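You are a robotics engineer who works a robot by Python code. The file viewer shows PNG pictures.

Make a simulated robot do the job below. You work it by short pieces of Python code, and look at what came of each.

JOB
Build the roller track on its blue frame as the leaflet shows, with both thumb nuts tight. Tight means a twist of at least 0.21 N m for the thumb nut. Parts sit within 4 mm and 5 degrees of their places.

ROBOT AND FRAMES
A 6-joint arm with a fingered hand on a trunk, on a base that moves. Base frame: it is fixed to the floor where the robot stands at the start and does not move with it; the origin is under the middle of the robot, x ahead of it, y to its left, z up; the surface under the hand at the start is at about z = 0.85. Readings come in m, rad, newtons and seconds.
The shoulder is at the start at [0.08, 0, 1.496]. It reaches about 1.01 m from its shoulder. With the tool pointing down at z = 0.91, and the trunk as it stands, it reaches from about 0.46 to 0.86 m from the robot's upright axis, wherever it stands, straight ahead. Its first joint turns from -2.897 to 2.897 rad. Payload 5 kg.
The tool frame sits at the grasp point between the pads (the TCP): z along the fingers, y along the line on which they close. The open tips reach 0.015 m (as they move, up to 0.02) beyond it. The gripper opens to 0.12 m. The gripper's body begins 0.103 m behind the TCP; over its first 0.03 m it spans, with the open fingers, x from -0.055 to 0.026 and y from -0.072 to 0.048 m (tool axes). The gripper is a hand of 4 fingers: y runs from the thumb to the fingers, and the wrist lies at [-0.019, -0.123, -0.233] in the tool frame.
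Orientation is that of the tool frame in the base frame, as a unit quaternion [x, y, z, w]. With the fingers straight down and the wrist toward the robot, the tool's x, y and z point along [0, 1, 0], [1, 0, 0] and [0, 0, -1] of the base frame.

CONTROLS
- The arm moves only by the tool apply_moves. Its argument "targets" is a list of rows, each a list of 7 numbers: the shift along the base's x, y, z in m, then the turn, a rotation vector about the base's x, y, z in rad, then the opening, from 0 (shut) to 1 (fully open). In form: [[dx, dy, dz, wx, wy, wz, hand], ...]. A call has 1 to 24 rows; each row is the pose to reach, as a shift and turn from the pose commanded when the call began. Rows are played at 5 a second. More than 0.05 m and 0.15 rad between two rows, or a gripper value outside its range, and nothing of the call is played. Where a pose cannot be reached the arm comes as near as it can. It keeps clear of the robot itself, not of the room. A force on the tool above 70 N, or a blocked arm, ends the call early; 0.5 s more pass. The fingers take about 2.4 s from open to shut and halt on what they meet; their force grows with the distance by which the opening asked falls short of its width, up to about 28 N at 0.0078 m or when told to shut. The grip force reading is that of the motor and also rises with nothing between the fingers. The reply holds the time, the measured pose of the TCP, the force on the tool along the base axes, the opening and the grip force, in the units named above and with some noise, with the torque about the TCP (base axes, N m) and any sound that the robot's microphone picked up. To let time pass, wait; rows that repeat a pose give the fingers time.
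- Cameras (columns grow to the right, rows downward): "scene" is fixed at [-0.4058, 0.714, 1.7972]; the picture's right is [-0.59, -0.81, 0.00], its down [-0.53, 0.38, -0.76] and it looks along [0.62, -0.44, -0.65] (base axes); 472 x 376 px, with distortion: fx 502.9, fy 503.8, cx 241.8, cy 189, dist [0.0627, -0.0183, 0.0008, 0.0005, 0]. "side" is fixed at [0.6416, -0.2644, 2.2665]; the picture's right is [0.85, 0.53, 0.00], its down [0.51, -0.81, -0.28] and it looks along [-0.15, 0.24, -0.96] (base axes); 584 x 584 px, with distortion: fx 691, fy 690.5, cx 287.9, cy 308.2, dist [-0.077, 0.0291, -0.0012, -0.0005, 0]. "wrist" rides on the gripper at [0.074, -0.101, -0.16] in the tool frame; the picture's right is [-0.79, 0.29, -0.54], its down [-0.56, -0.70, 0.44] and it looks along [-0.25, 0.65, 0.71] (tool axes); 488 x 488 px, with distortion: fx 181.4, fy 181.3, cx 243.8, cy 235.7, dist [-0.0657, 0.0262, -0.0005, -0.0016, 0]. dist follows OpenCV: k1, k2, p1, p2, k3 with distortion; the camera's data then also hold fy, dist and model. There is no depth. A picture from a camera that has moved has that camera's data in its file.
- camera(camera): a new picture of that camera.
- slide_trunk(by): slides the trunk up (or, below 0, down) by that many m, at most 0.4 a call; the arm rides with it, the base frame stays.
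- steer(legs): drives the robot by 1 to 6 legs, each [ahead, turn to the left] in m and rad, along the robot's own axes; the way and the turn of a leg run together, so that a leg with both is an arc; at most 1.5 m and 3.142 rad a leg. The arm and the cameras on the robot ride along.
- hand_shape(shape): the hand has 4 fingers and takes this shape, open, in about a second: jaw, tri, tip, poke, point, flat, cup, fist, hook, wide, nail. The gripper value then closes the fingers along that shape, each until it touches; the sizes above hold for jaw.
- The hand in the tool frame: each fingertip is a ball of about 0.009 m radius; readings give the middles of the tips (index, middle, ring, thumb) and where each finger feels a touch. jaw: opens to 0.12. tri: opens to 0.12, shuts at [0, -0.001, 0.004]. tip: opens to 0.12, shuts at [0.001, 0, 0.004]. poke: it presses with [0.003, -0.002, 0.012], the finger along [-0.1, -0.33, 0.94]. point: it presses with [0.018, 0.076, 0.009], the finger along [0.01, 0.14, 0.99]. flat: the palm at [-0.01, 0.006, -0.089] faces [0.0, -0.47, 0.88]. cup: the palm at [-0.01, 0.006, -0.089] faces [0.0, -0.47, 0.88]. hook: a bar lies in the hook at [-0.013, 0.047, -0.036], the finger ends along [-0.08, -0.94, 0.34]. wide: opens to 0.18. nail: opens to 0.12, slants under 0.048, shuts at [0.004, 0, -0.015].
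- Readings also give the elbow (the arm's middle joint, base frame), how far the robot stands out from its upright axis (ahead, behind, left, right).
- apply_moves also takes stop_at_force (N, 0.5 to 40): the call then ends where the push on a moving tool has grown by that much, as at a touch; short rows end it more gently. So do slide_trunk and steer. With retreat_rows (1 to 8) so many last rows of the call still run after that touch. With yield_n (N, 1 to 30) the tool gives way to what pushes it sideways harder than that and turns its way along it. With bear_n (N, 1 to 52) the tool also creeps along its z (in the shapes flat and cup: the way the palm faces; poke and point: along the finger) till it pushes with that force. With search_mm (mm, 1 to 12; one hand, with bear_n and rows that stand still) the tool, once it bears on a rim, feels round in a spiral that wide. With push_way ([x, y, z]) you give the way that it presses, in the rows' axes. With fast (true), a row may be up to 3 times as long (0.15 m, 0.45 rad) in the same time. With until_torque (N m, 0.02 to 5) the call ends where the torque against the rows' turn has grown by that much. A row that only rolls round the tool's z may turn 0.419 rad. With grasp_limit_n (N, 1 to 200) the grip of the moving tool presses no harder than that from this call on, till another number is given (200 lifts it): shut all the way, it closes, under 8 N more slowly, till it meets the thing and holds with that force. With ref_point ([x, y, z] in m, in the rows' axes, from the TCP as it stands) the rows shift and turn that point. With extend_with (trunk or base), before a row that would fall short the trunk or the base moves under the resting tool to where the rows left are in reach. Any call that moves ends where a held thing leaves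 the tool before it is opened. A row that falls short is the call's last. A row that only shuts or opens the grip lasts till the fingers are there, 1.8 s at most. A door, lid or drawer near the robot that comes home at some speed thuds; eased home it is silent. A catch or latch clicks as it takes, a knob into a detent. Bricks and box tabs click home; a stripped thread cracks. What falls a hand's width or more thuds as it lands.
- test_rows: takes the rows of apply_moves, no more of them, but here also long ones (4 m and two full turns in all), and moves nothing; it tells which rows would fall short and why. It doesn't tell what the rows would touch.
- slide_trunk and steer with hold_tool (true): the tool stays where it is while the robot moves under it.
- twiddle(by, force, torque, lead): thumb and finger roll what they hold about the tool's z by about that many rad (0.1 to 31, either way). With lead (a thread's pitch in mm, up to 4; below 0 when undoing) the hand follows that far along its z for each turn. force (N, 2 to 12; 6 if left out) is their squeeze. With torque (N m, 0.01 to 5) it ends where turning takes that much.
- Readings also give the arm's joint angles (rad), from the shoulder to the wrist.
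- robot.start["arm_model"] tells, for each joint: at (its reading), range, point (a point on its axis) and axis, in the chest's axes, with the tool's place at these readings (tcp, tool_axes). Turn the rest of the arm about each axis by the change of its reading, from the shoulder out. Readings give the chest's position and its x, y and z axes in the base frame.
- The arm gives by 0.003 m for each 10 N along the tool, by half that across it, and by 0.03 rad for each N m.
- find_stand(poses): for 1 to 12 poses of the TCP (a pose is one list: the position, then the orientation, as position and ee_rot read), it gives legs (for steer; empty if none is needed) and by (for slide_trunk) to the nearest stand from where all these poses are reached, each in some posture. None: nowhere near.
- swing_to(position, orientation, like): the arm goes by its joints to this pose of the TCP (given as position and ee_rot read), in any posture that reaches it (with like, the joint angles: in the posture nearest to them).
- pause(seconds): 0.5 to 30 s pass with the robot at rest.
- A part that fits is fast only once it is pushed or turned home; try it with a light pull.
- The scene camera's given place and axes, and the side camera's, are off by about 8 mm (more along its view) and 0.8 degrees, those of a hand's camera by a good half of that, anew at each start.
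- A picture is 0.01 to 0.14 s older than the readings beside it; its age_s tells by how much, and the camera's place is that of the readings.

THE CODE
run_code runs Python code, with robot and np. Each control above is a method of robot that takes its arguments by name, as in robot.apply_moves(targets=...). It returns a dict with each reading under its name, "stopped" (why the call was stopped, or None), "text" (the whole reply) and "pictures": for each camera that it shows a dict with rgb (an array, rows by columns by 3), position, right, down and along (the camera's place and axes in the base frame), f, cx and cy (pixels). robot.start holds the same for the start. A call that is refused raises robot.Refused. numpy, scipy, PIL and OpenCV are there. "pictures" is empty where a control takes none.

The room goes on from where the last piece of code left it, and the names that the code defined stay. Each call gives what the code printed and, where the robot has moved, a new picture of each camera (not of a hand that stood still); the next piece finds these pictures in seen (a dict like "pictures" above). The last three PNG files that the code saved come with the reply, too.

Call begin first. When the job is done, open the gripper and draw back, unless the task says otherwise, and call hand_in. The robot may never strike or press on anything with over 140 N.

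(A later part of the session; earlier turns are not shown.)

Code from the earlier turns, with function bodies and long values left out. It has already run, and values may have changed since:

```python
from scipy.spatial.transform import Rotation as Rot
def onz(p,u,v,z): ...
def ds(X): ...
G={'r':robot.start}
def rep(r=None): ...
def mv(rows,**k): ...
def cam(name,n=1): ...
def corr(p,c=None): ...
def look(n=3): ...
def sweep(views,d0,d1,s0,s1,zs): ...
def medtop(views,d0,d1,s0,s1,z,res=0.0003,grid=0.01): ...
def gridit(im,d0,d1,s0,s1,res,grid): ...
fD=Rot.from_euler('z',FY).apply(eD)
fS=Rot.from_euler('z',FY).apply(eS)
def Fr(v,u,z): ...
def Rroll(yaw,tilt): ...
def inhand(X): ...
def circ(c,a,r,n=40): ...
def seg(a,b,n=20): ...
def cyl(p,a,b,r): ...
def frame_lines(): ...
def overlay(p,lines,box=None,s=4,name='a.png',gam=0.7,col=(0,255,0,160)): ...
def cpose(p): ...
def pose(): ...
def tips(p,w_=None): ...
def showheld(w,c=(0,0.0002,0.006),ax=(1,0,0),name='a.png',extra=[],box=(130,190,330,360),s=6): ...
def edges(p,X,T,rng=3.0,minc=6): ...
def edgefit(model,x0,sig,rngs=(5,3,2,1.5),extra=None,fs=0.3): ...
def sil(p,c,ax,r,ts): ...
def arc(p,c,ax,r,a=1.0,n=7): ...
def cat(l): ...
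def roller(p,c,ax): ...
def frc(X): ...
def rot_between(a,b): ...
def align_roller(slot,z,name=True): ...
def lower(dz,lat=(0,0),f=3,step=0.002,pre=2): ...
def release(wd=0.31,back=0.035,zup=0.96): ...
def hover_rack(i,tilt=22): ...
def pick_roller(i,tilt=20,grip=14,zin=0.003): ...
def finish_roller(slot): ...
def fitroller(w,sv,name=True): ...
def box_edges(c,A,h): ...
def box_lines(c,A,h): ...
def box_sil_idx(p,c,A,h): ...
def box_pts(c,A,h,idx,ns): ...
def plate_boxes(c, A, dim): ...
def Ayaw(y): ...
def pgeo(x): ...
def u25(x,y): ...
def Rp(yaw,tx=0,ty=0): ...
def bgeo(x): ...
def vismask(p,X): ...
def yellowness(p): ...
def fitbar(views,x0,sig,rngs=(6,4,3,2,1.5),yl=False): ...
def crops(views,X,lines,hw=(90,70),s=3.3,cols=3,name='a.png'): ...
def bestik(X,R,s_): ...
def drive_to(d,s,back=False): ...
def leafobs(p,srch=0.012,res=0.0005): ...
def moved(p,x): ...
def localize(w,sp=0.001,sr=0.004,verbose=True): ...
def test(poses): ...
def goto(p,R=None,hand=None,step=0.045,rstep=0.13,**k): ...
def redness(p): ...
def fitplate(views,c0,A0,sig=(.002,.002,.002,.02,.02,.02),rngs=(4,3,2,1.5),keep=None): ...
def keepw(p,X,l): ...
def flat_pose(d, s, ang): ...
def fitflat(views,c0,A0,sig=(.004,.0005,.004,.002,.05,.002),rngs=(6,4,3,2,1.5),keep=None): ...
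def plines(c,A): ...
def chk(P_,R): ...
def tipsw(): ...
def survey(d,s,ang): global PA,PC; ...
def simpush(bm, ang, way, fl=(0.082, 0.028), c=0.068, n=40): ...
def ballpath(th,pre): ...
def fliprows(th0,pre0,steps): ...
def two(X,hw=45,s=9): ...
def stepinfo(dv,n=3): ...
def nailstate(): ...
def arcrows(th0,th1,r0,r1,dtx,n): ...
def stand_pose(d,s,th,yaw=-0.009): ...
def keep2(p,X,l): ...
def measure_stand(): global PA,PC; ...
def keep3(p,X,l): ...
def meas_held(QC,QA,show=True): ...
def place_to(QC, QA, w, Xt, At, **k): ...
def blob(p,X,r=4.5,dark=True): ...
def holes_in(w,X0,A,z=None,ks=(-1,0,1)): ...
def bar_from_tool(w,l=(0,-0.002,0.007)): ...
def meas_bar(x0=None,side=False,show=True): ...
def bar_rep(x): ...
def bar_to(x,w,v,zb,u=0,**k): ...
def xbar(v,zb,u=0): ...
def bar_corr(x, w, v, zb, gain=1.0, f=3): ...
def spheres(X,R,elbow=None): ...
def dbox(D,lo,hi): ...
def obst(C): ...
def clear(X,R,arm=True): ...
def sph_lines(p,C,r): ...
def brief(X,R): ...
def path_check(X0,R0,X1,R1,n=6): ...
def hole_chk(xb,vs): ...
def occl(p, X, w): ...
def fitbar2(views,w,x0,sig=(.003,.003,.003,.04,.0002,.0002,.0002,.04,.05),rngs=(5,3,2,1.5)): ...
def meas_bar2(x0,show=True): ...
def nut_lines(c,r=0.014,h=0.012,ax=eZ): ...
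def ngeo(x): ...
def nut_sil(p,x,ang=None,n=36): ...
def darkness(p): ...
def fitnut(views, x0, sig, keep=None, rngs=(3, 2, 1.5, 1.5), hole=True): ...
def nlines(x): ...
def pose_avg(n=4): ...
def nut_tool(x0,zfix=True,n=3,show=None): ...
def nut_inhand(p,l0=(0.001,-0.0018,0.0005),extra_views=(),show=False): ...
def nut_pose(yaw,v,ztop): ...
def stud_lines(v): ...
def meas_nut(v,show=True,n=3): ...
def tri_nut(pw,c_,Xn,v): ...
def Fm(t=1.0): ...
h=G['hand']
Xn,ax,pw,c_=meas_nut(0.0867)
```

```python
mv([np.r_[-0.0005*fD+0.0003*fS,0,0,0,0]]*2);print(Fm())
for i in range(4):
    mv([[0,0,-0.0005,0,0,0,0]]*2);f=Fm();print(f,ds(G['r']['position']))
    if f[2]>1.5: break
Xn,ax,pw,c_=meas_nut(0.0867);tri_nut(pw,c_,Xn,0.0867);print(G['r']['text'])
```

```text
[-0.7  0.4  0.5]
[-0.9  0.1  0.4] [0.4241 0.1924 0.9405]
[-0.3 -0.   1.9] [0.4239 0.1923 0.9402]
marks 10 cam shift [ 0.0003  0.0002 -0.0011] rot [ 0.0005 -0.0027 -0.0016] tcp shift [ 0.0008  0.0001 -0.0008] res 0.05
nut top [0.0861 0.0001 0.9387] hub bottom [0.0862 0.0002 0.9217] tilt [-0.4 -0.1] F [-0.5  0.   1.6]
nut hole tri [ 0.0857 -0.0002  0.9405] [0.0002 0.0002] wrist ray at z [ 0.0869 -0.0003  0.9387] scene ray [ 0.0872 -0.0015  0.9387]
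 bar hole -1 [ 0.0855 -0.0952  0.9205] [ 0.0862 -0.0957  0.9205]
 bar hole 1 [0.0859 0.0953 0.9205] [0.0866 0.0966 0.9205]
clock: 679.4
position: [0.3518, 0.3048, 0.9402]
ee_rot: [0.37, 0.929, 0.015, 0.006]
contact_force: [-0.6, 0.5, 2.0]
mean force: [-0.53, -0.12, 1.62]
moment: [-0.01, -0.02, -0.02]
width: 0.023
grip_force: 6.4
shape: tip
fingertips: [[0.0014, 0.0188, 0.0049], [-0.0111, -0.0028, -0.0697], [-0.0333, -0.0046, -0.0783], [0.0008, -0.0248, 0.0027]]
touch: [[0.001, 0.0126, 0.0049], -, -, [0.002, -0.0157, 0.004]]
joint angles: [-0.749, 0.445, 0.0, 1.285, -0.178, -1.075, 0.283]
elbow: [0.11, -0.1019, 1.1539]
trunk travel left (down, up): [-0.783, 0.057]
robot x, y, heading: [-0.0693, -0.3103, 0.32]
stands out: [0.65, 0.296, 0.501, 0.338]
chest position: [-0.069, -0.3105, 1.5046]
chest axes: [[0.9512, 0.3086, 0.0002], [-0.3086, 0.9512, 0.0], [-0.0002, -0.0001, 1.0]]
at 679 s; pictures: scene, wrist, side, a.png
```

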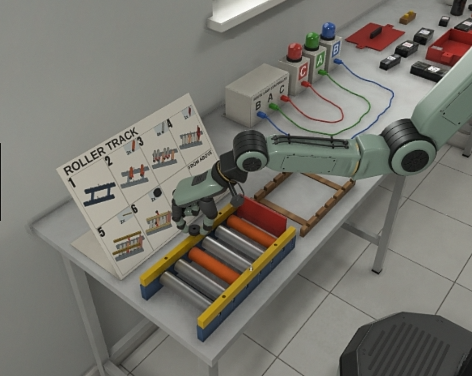

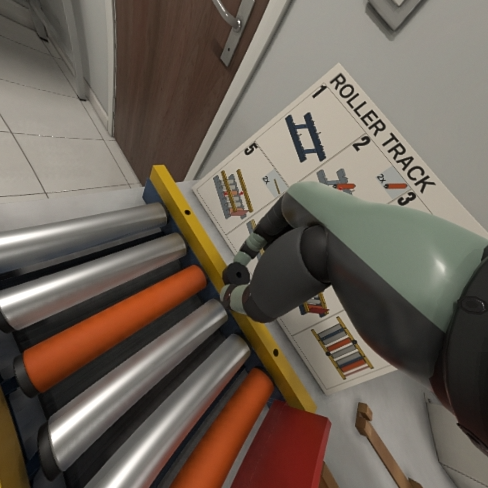

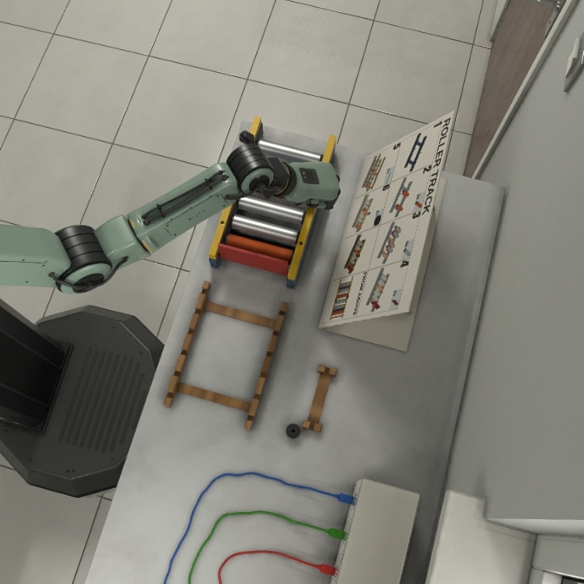

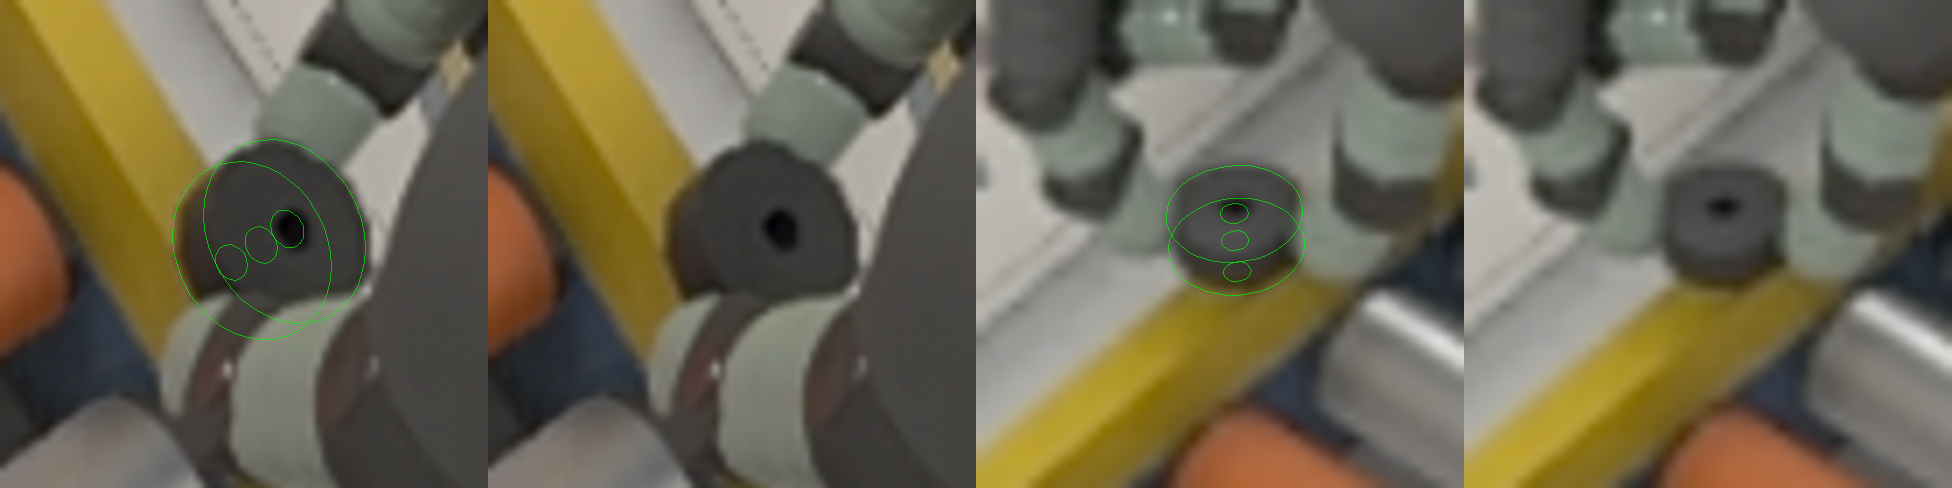

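```python
r=robot.twiddle(by=3.14,force=6,torque=0.1,lead=1.0);G['r']=r;print(r['text'])
Xn,ax,pw,c_=meas_nut(0.0867);tri_nut(pw,c_,Xn,0.0867)
```

```text
clock: 692.1
position: [0.3521, 0.3034, 0.939]
ee_rot: [0.371, 0.929, 0.015, 0.006]
contact_force: [0.4, 0.7, -0.1]
moment: [0.0, 0.01, 0.0]
width: 0.0235
grip_force: 0.1
shape: tip
fingertips: [[0.0098, 0.0215, 0.0052], [-0.0112, -0.0028, -0.06], [-0.034, -0.0071, -0.0701], [-0.0093, -0.0255, 0.004]]
joint angles: [-0.749, 0.447, 0.0, 1.281, -0.178, -1.072, 0.284]
elbow: [0.1085, -0.1029, 1.1538]
trunk travel left (down, up): [-0.783, 0.057]
robot x, y, heading: [-0.0693, -0.3103, 0.32]
stands out: [0.65, 0.296, 0.501, 0.338]
chest position: [-0.0688, -0.3102, 1.5046]
chest axes: [[0.9512, 0.3087, -0.0001], [-0.3087, 0.9512, -0.0001], [0.0, 0.0001, 1.0]]
fingers rolled: 3.194
strokes: 6
marks 10 cam shift [ 0.0009  0.0004 -0.0012] rot [ 0.0003 -0.0027 -0.0019] tcp shift [ 0.0013  0.0003 -0.0009] res 0.05
nut top [0.0863 0.0006 0.9379] hub bottom [0.0864 0.0006 0.9209] tilt [-0.4 -0.1] F [ 0.1 -0.4 -0.2]
nut hole tri [ 0.0858 -0.0001  0.9399] [0.0002 0.0002] wrist ray at z [ 0.0871 -0.0002  0.9379] scene ray [ 0.0874 -0.0016  0.9379]
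 bar hole -1 [ 0.0856 -0.0954  0.9205] [ 0.0863 -0.0957  0.9205]
 bar hole 1 [0.0859 0.0954 0.9205] [0.0866 0.0966 0.9205]
at 693 s; pictures: scene, wrist, side, a.png
```

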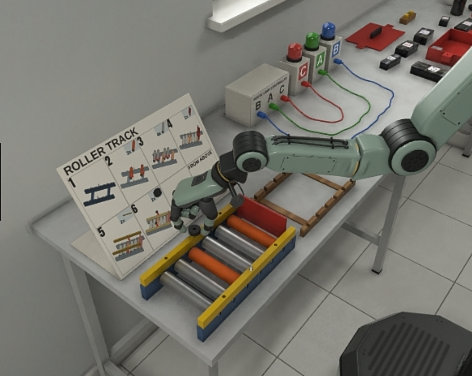

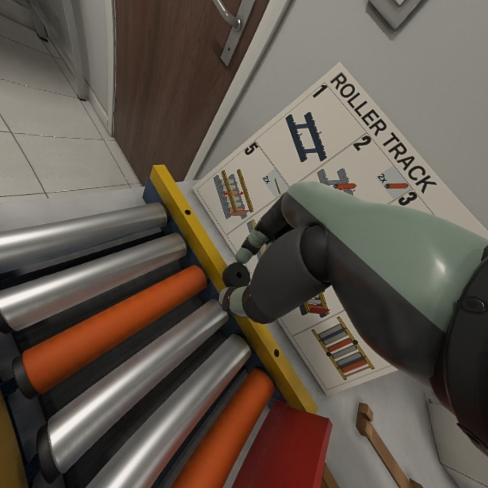

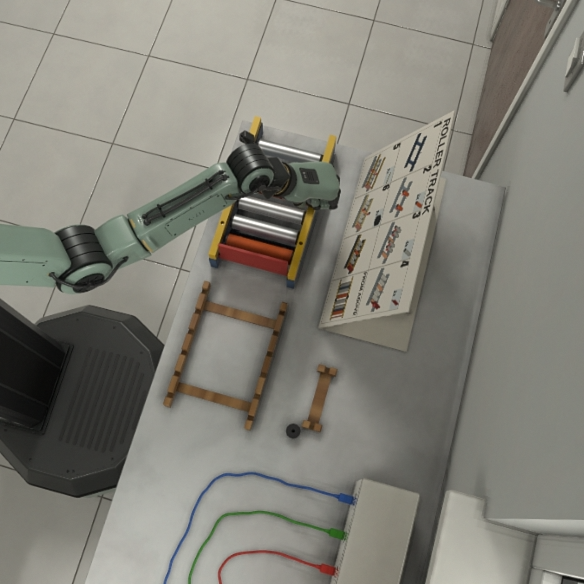

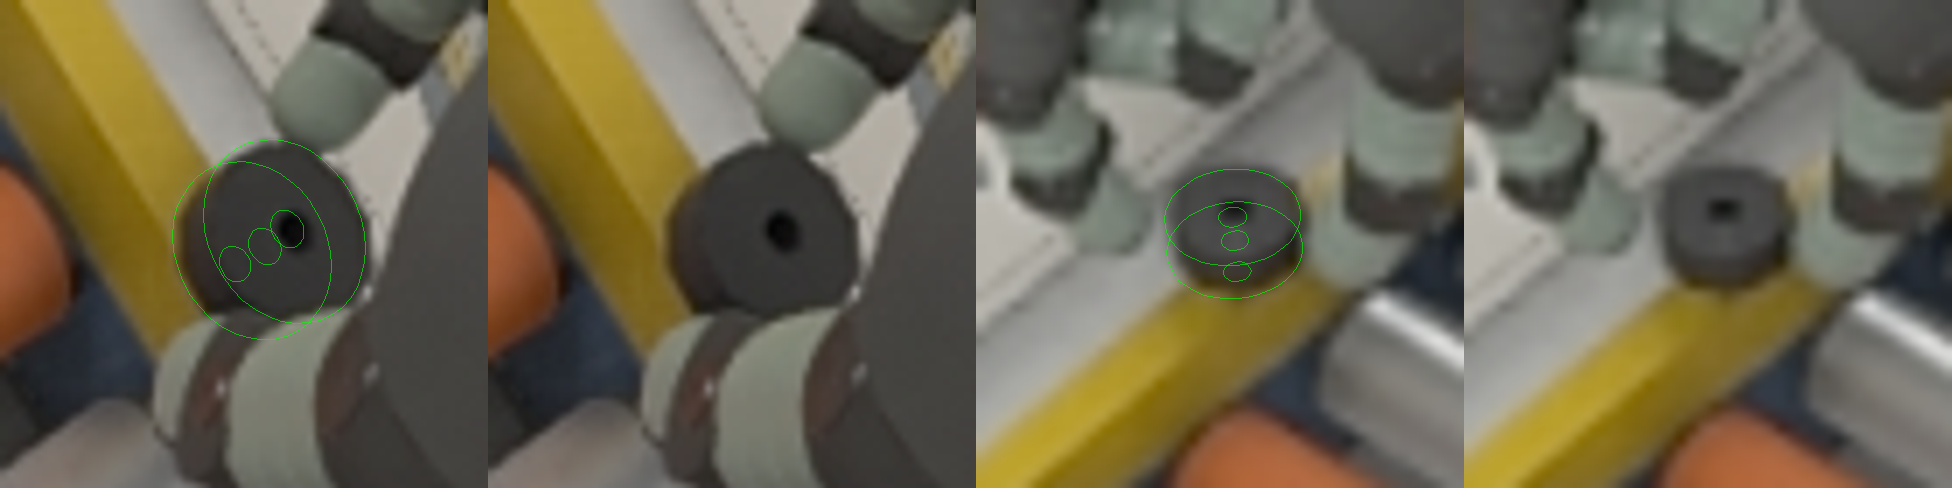

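```python
def tw(**k):
    r=robot.twiddle(**k);G['r']=r
    skip=('ee_rot','elbow','trunk','robot x','stands','chest','shape')
    print('\n'.join(l for l in r['text'].split('\n') if not l.startswith(skip)));print('stopped',r['stopped']);return r
tw(by=12.5,force=6,torque=0.1,lead=1.0)
Xn,ax,pw,c_=meas_nut(0.0867);tri_nut(pw,c_,Xn,0.0867)
```

```text
clock: 733.0
position: [0.353, 0.3046, 0.9369]
contact_force: [-0.6, -0.5, 0.1]
mean force: [-1.15, -1.51, 0.11]
moment: [0.0, -0.02, 0.02]
width: 0.0265
grip_force: 0.1
fingertips: [[0.008, 0.023, 0.0045], [-0.0103, -0.0028, -0.0608], [-0.0332, -0.0056, -0.0699], [-0.0067, -0.0262, 0.0034]]
joint angles: [-0.749, 0.447, 0.0, 1.276, -0.18, -1.066, 0.284]
fingers rolled: 12.514
strokes: 19
stopped None
marks 10 cam shift [-0.0001  0.0009 -0.0014] rot [-0.0007 -0.0018 -0.0018] tcp shift [ 0.0001  0.0006 -0.0011] res 0.07
nut top [0.0865 0.0004 0.936 ] hub bottom [0.0866 0.0004 0.919 ] tilt [-0.4 -0.1] F [-0.1  0.1 -0. ]
nut hole tri [ 0.0856 -0.0003  0.937 ] [0.0002 0.0002] wrist ray at z [ 0.0863 -0.0003  0.936 ] scene ray [ 0.0866 -0.0011  0.936 ]
 bar hole -1 [ 0.0857 -0.0956  0.9205] [ 0.0904 -0.0914  0.9205]
 bar hole 1 [0.0859 0.0954 0.9205] [0.0866 0.0966 0.9205]
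at 734 s; pictures: scene, wrist, side, a.png
```

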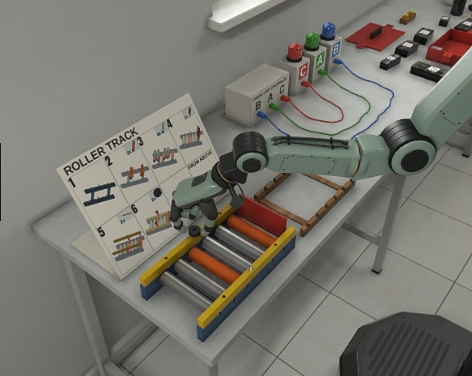

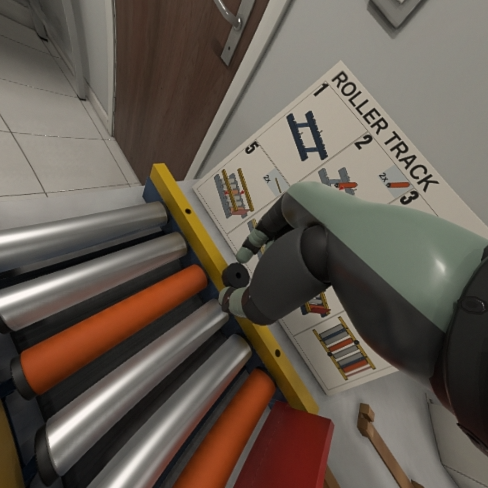

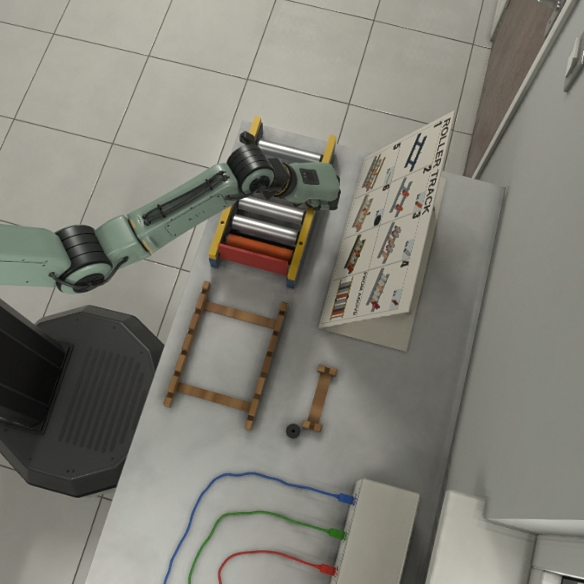

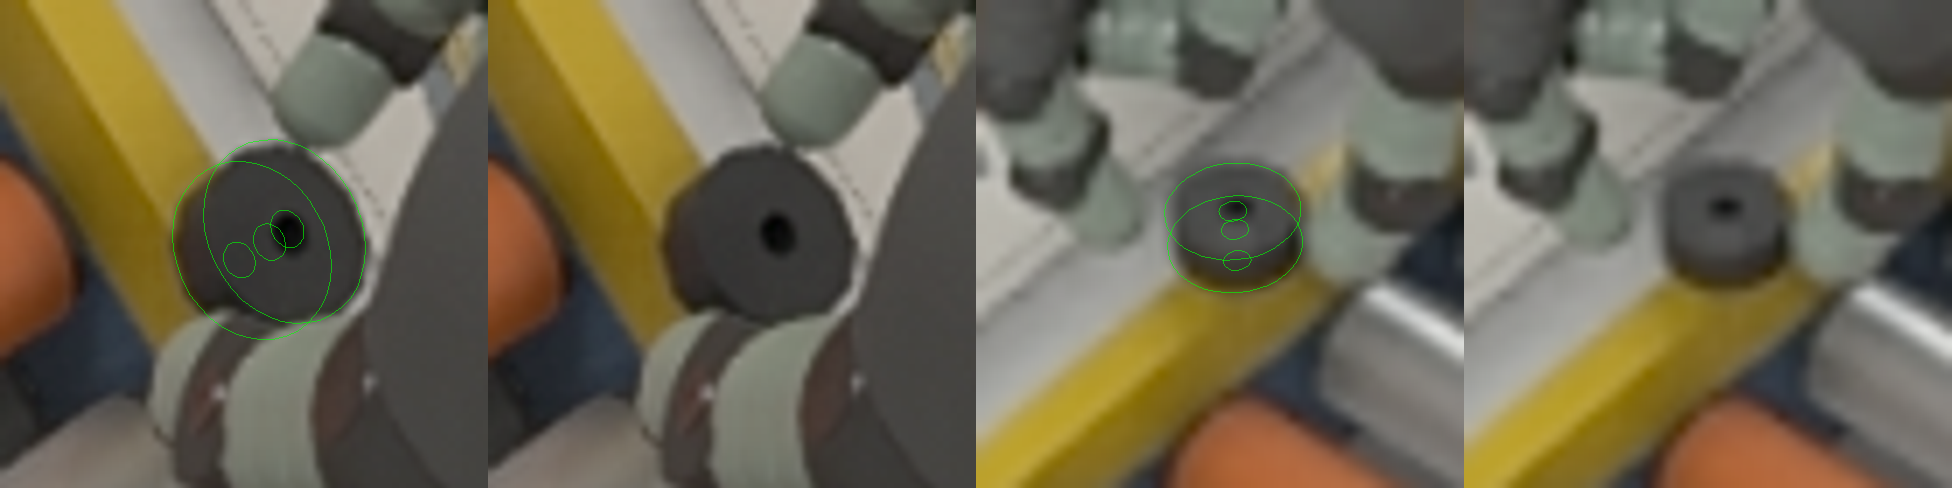

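```python
tw(by=9,force=6,torque=0.1,lead=1.25)
Xn,ax,pw,c_=meas_nut(0.0867);tri_nut(pw,c_,Xn,0.0867)
```

```text
clock: 761.9
position: [0.3507, 0.305, 0.9349]
contact_force: [0.2, -0.1, 0.0]
mean force: [-0.06, -0.42, 0.03]
moment: [-0.04, 0.0, 0.0]
width: 0.0401
grip_force: 0.2
fingertips: [[0.0017, 0.0273, 0.0045], [-0.0111, -0.005, -0.056], [-0.0333, -0.0087, -0.0647], [0.0001, -0.0294, 0.0026]]
joint angles: [-0.857, 0.529, 0.0, 1.134, -0.534, -1.246, 0.995]
fingers rolled: 3.159
strokes: 6
stopped: the twist at the wrist rose to the torque asked for
stopped the twist at the wrist rose to the torque asked for
marks 11 cam shift [ 0.0004  0.0003 -0.0014] rot [-0.0018  0.0015 -0.0015] tcp shift [ 0.0001 -0.0001 -0.0015] res 0.05
nut top [0.0858 0.0024 0.9349] hub bottom [0.0858 0.0028 0.9179] tilt [-0.1 -1.3] F [-0.2  0.1 -0.5]
nut hole tri [ 0.0869 -0.0013  0.935 ] [0.0001 0.0001] wrist ray at z [ 0.0868 -0.0014  0.9349] scene ray [ 0.0871 -0.0014  0.9349]
 bar hole -1 [ 0.0875 -0.0935  0.9205] [ 0.0862 -0.0957  0.9205]
 bar hole 1 [0.0857 0.0961 0.9205] [0.0865 0.0966 0.9205]
at 762 s; pictures: scene, wrist, side, a.png
```

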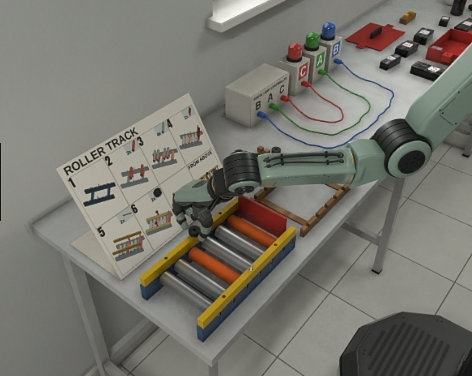

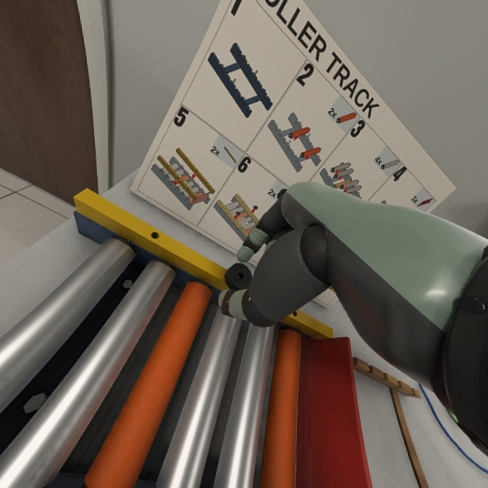

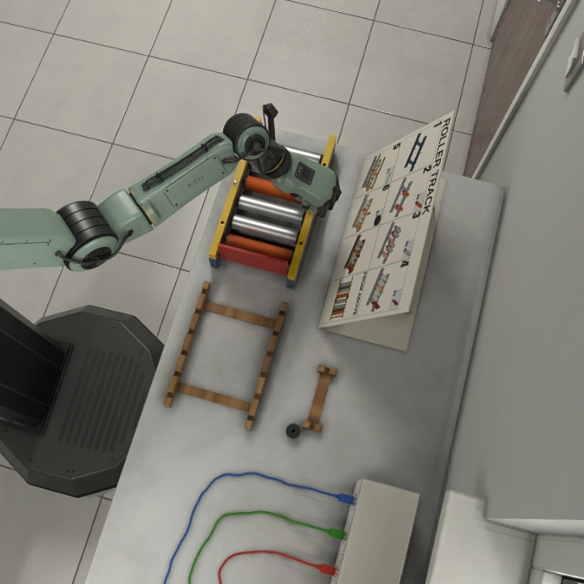

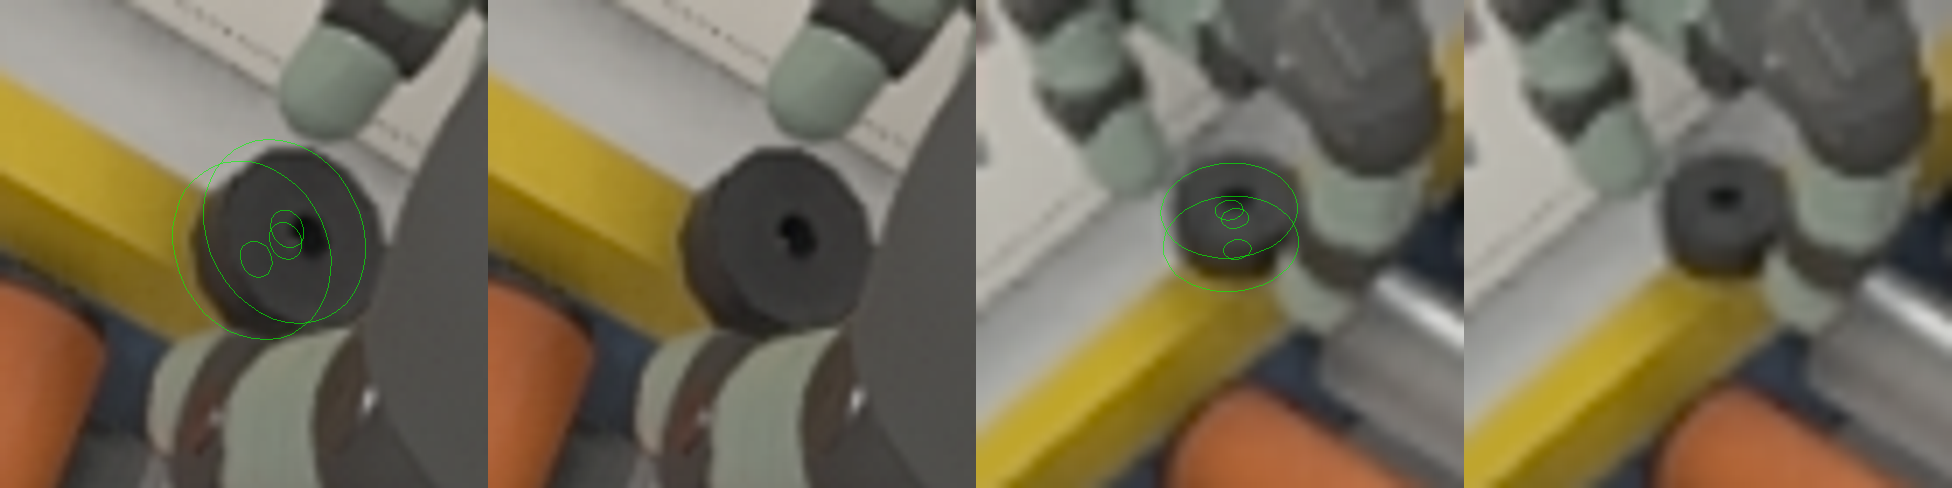

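```python
def meanw(n=6,t=0.5):
    M=[];F=[]
    for i in range(n):
        r=robot.pause(seconds=t);G['r']=r;M.append(r['moment']);F.append(r['mean force'])
    return np.mean(F,0),np.mean(M,0)
G['hand']=0.34
X,R=nut_pose(np.radians(30),0.0864,0.9355);X=X-0.0003*fS
goto(X,R,hand=0.36,step=0.005,rstep=0.1);rep()
w=look(3);pw=localize(w);P_,R=cpose(w);a=blob(pw,Fr(0.0864,0,0.936),4)[0];Xh=onz(pw,*a,0.936);print('hole',frc(Xh),'in tool',R.T@(Xh-P_-pw['dt']))
F0,M0=meanw();print('bias',ds(F0),M0)
```

```text
t 764.6 stop None dsz [0.4248 0.1924 0.9344] F(dsz) [ 0.3 -0.6 -0.2] M [ 0.01 -0.01  0.  ] w 0.0442 g 0.1 q [-0.75, 0.447, 0.0, 1.267, -0.185, -1.063, 0.29]
marks 10 cam shift [ 0.001   0.0002 -0.0021] rot [ 0.0005 -0.0031  0.0009] tcp shift [ 0.0015  0.0004 -0.0017] res 0.06
hole [ 0.086 -0.     0.936] in tool [ 0.0008 -0.0019 -0.003 ]
bias [-0.0091 -0.0599  0.015 ] [-0.0033  0.0083  0.0033]
at 768 s; pictures: scene, wrist, side
```

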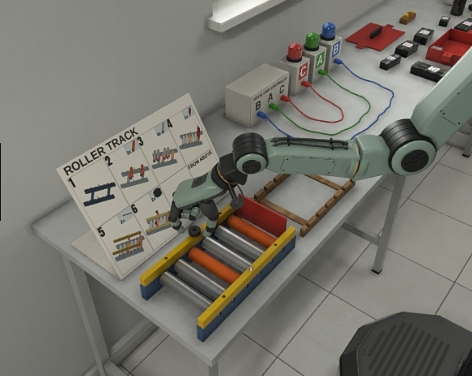

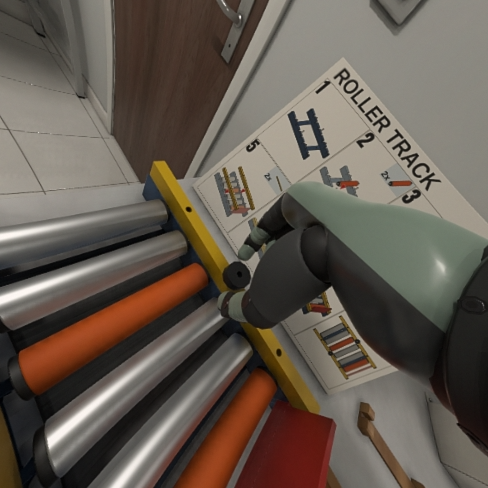

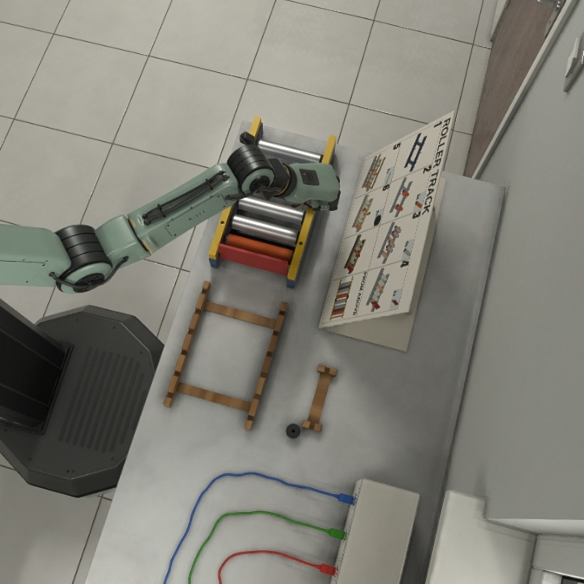

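```python
mv([[0,0,0.0015,0,0,0,0.36]]*2)
mv([[0,0,0,0,0,0,0.0]]*3,grasp_limit_n=25);rep();print(G['r']['fingertips'],G['r'].get('touch'))
def axis_ref():
    P_,R=pose();t=G['r']['touch'];l=(np.array(t[0])+np.array(t[3]))/2;o=R@l;o[2]=0;return o
def torque_now(n=5):
    F,M=meanw(n);o=G.get('axo',np.zeros(3));return (M-M0-np.cross(o,F-F0))[2],F-F0
G['axo']=np.array(pose()[1]@np.array([0.0008,-0.0019,0]))*[1,1,0]
print(torque_now())
def turn_step(a):
    r=mv([[0,0,0,0,0,-a/2,0],[0,0,0,0,0,-a,0]],ref_point=[float(x) for x in G['axo']],until_torque=0.25)
    G['axo']=Rot.from_euler('z',-a).apply(G['axo']);T,F=torque_now()
    print('step',a,r['stopped'],'T',round(T,3),'F',ds(F).round(1),'tips',G['r']['fingertips'][0],G['r']['fingertips'][3],'g',G['r']['grip_force'],G['r'].get('sound'));return T
for i in range(6):
    T=turn_step(0.06)
    if T>0.2: break
```

```text
t 771.1 stop None dsz [0.423  0.1907 0.9361] F(dsz) [-0.3 -0.5  0.3] M [0.   0.   0.02] w 0.0252 g 25.4 q [-0.75, 0.447, 0.0, 1.271, -0.185, -1.066, 0.288]
[[0.002, 0.0189, 0.0034], [-0.0113, -0.0038, -0.0685], [-0.0328, -0.0062, -0.0762], [0.0001, -0.0236, 0.0033]] [[0.0004, 0.0131, 0.004], None, None, [0.0004, -0.0178, 0.0027]]
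(np.float64(-0.01719849559228207), array([-0.0343, -1.002 ,  0.023 ]))
step 0.06 None T 0.144 F [-4.1  8.9 -1.8] tips [0.0027, 0.0151, 0.004] [0.0052, -0.0197, 0.0011] g 24.4 None
step 0.06 None T 0.059 F [-6.1 13.8 -2.7] tips [0.0068, 0.0143, 0.0043] [0.0039, -0.0201, 0.0017] g 24.7 None
step 0.06 None T -0.078 F [-5.7  8.5 -0.1] tips [0.008, 0.015, 0.0043] [0.0046, -0.02, 0.0023] g 25.0 None
step 0.06 None T 0.23 F [-5.3 11.9  0. ] tips [0.0049, 0.014, 0.0043] [0.0026, -0.0206, 0.0029] g 24.6 None
at 787 s; pictures: scene, wrist, side
```

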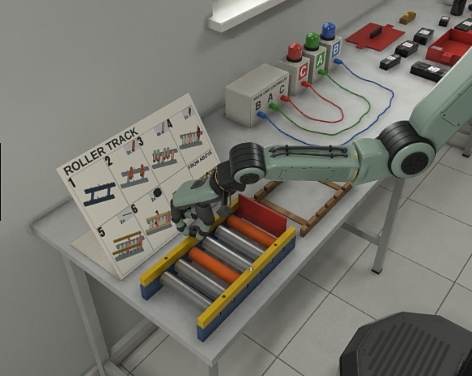

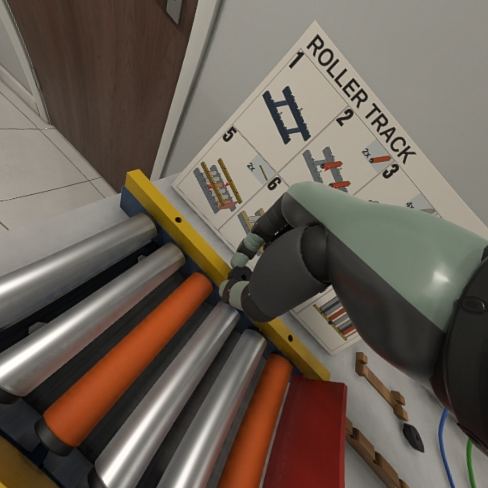

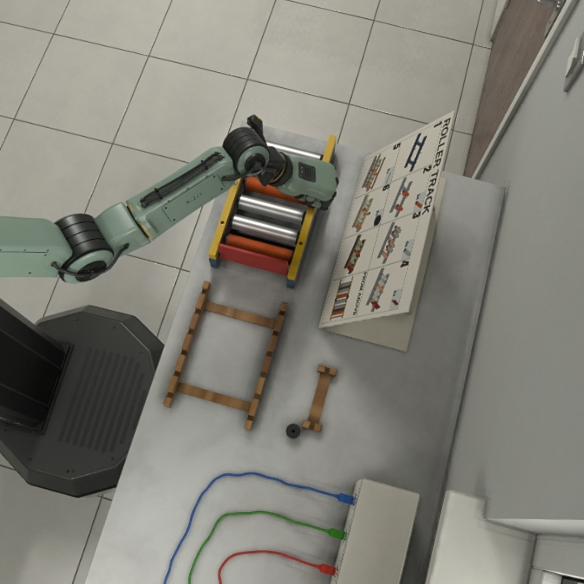

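```python
print(G['r']['text'])
Xn,ax,pw,c_=meas_nut(0.0867);print(G['r']['fingertips'],G['r'].get('touch'),tipsw())
print([frc(pose()[0]+pose()[1]@np.array(t)) for t in (G['r']['fingertips'][0],G['r']['fingertips'][3])])
```

```text
clock: 787.2
position: [0.3472, 0.3086, 0.9374]
ee_rot: [0.477, 0.879, 0.011, 0.006]
contact_force: [-8.4, 9.9, 0.3]
mean force: [-8.61, 10.47, 0.16]
moment: [0.05, 0.06, 0.2]
width: 0.0205
grip_force: 24.6
shape: tip
fingertips: [[0.0049, 0.014, 0.0043], [-0.0108, -0.0031, -0.0705], [-0.0336, -0.0044, -0.0777], [0.0026, -0.0206, 0.0029]]
touch: [[0.0017, 0.0107, 0.0035], -, -, [0.0021, -0.0141, 0.0033]]
joint angles: [-0.808, 0.473, 0.0, 1.23, -0.365, -1.133, 0.606]
elbow: [0.1033, -0.0865, 1.1589]
trunk travel left (down, up): [-0.783, 0.057]
robot x, y, heading: [-0.0693, -0.3103, 0.32]
stands out: [0.641, 0.296, 0.518, 0.338]
chest position: [-0.0701, -0.307, 1.5034]
chest axes: [[0.9511, 0.3088, 0.0003], [-0.3088, 0.9511, -0.002], [-0.0009, 0.0018, 1.0]]
marks 11 cam shift [-0.0006 -0.001   0.0002] rot [ 0.0004 -0.0016 -0.0021] tcp shift [-0.0004 -0.0012  0.0004] res 0.04
nut top [0.0836 0.0066 0.9352] hub bottom [0.0836 0.0065 0.9182] tilt [-0.1  0.2] F [-6.  12.4  0.3]
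[[0.0049, 0.014, 0.0043], [-0.0108, -0.0031, -0.0705], [-0.0336, -0.0044, -0.0777], [0.0026, -0.0206, 0.0029]] [[0.0021, 0.0103, 0.0039], None, None, [0.0019, -0.0147, 0.0027]] [[0.4345 0.2079 0.9309]
 [0.4208 0.1875 1.0053]
 [0.4258 0.1653 1.0125]
 [0.4019 0.1958 0.9314]]
[array([0.0978, 0.0163, 0.9309]), array([0.0653, 0.004 , 0.9314])]
at 788 s; pictures: scene, wrist, side, a.png
```

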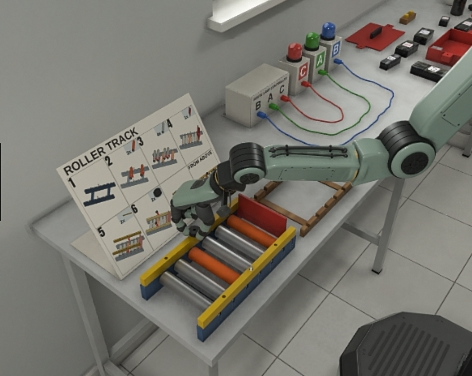

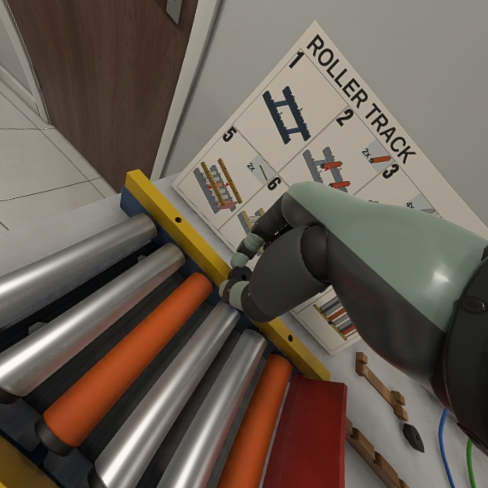

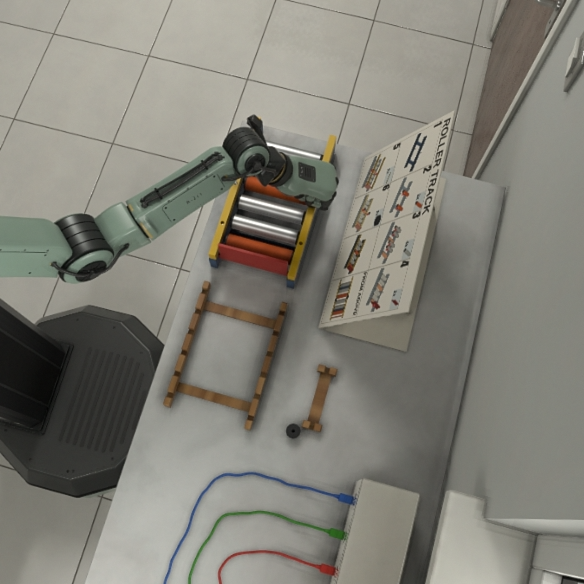

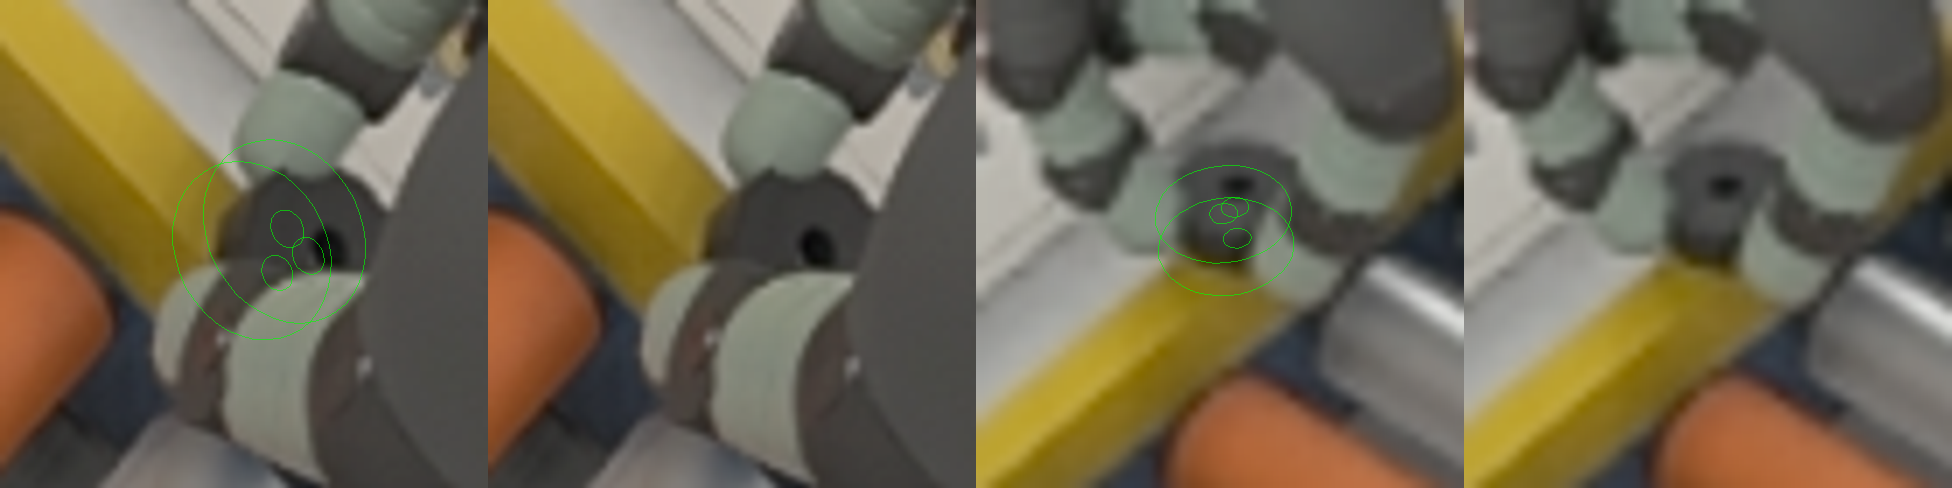

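```python
for gl in (15,8,4):
    mv([[0,0,0,0,0,0,0.0]]*2,grasp_limit_n=gl);rep()
mv([[0,0,0,0,0,0,0.27]]*2);rep()
mv([[0,0,0,0,0,0,0.38]]*2);rep()
p,R=pose();goto(p+[0,0,0.04],None,step=0.008,stop_at_force=4);rep()
G['r']=robot.hand_shape(shape='tri');G['hand']=1.0
r=mv([[0,0,0,0,0,0,0.36]]*3);print(r['width'],r['fingertips'])
w=look(3);pw=localize(w);c_=corr(cam('scene',3));T=tri_nut(pw,c_,Fr(0.0864,0,0.936),0.0867)
crops([pw,c_],Fr(0.0864,0,0.93),[],hw=(45,45),s=10,cols=2)
```

```text
t 788.6 stop None dsz [0.4207 0.1975 0.9374] F(dsz) [-5.1 11.7  1. ] M [0.09 0.05 0.19] w 0.022 g 15.6 q [-0.808, 0.475, 0.0, 1.23, -0.365, -1.131, 0.606]
t 789.3 stop None dsz [0.4211 0.1965 0.9361] F(dsz) [-4.1 11.9 -0.4] M [0.04 0.03 0.14] w 0.0228 g 8.8 q [-0.808, 0.475, 0.0, 1.23, -0.365, -1.133, 0.607]
t 790.2 stop None dsz [0.4233 0.1959 0.9368] F(dsz) [-2.2  9.4 -1.3] M [0.03 0.02 0.05] w 0.0256 g 4.4 q [-0.808, 0.475, 0.0, 1.23, -0.37, -1.134, 0.609]
t 793.1 stop None dsz [0.4228 0.197  0.9368] F(dsz) [-0.3  0.3  0. ] M [-0.   -0.01  0.  ] w 0.0349 g 0.0 q [-0.813, 0.478, 0.0, 1.223, -0.374, -1.134, 0.616]
t 794.7 stop None dsz [0.4229 0.1966 0.9354] F(dsz) [-0.1 -1.1 -1.2] M [ 0.03 -0.02  0.01] w 0.0435 g 0.0 q [-0.812, 0.478, 0.0, 1.222, -0.374, -1.133, 0.614]
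SHORT by 0.0076 chest axes: [[0.9512, 0.3086, 0.0], [-0.3086, 0.9512, -0.0001], [0.0, 0.0001, 1.0]]
t 796.6 stop short dsz [0.4255 0.1917 0.9771] F(dsz) [0.8 0.7 0.3] M [0.03 0.01 0.01] w 0.0435 g 0.1 q [-0.801, 0.478, 0.0, 1.339, -0.351, -1.237, 0.562]
0.0429 [[0.0111, 0.0291, 0.0041], [-0.0108, 0.0304, 0.0055], [-0.0332, -0.0081, -0.0648], [0.0008, -0.0318, 0.0044]]
marks 11 cam shift [ 0.0014 -0.0002 -0.0012] rot [-0.0011 -0.0023 -0.0012] tcp shift [ 0.0017 -0.0005 -0.0009] res 0.05
nut hole tri [ 0.0858 -0.0002  0.9368] [0.0001 0.0001] wrist ray at z [ 0.0861 -0.0004  0.936 ] scene ray [ 0.0865 -0.0008  0.936 ]
 bar hole -1 [ 0.0856 -0.0954  0.9205] [ 0.0862 -0.0957  0.9205]
 bar hole 1 [0.0859 0.0957 0.9205] [0.0866 0.0966 0.9205]
at 801 s; pictures: scene, wrist, side, a.png
```

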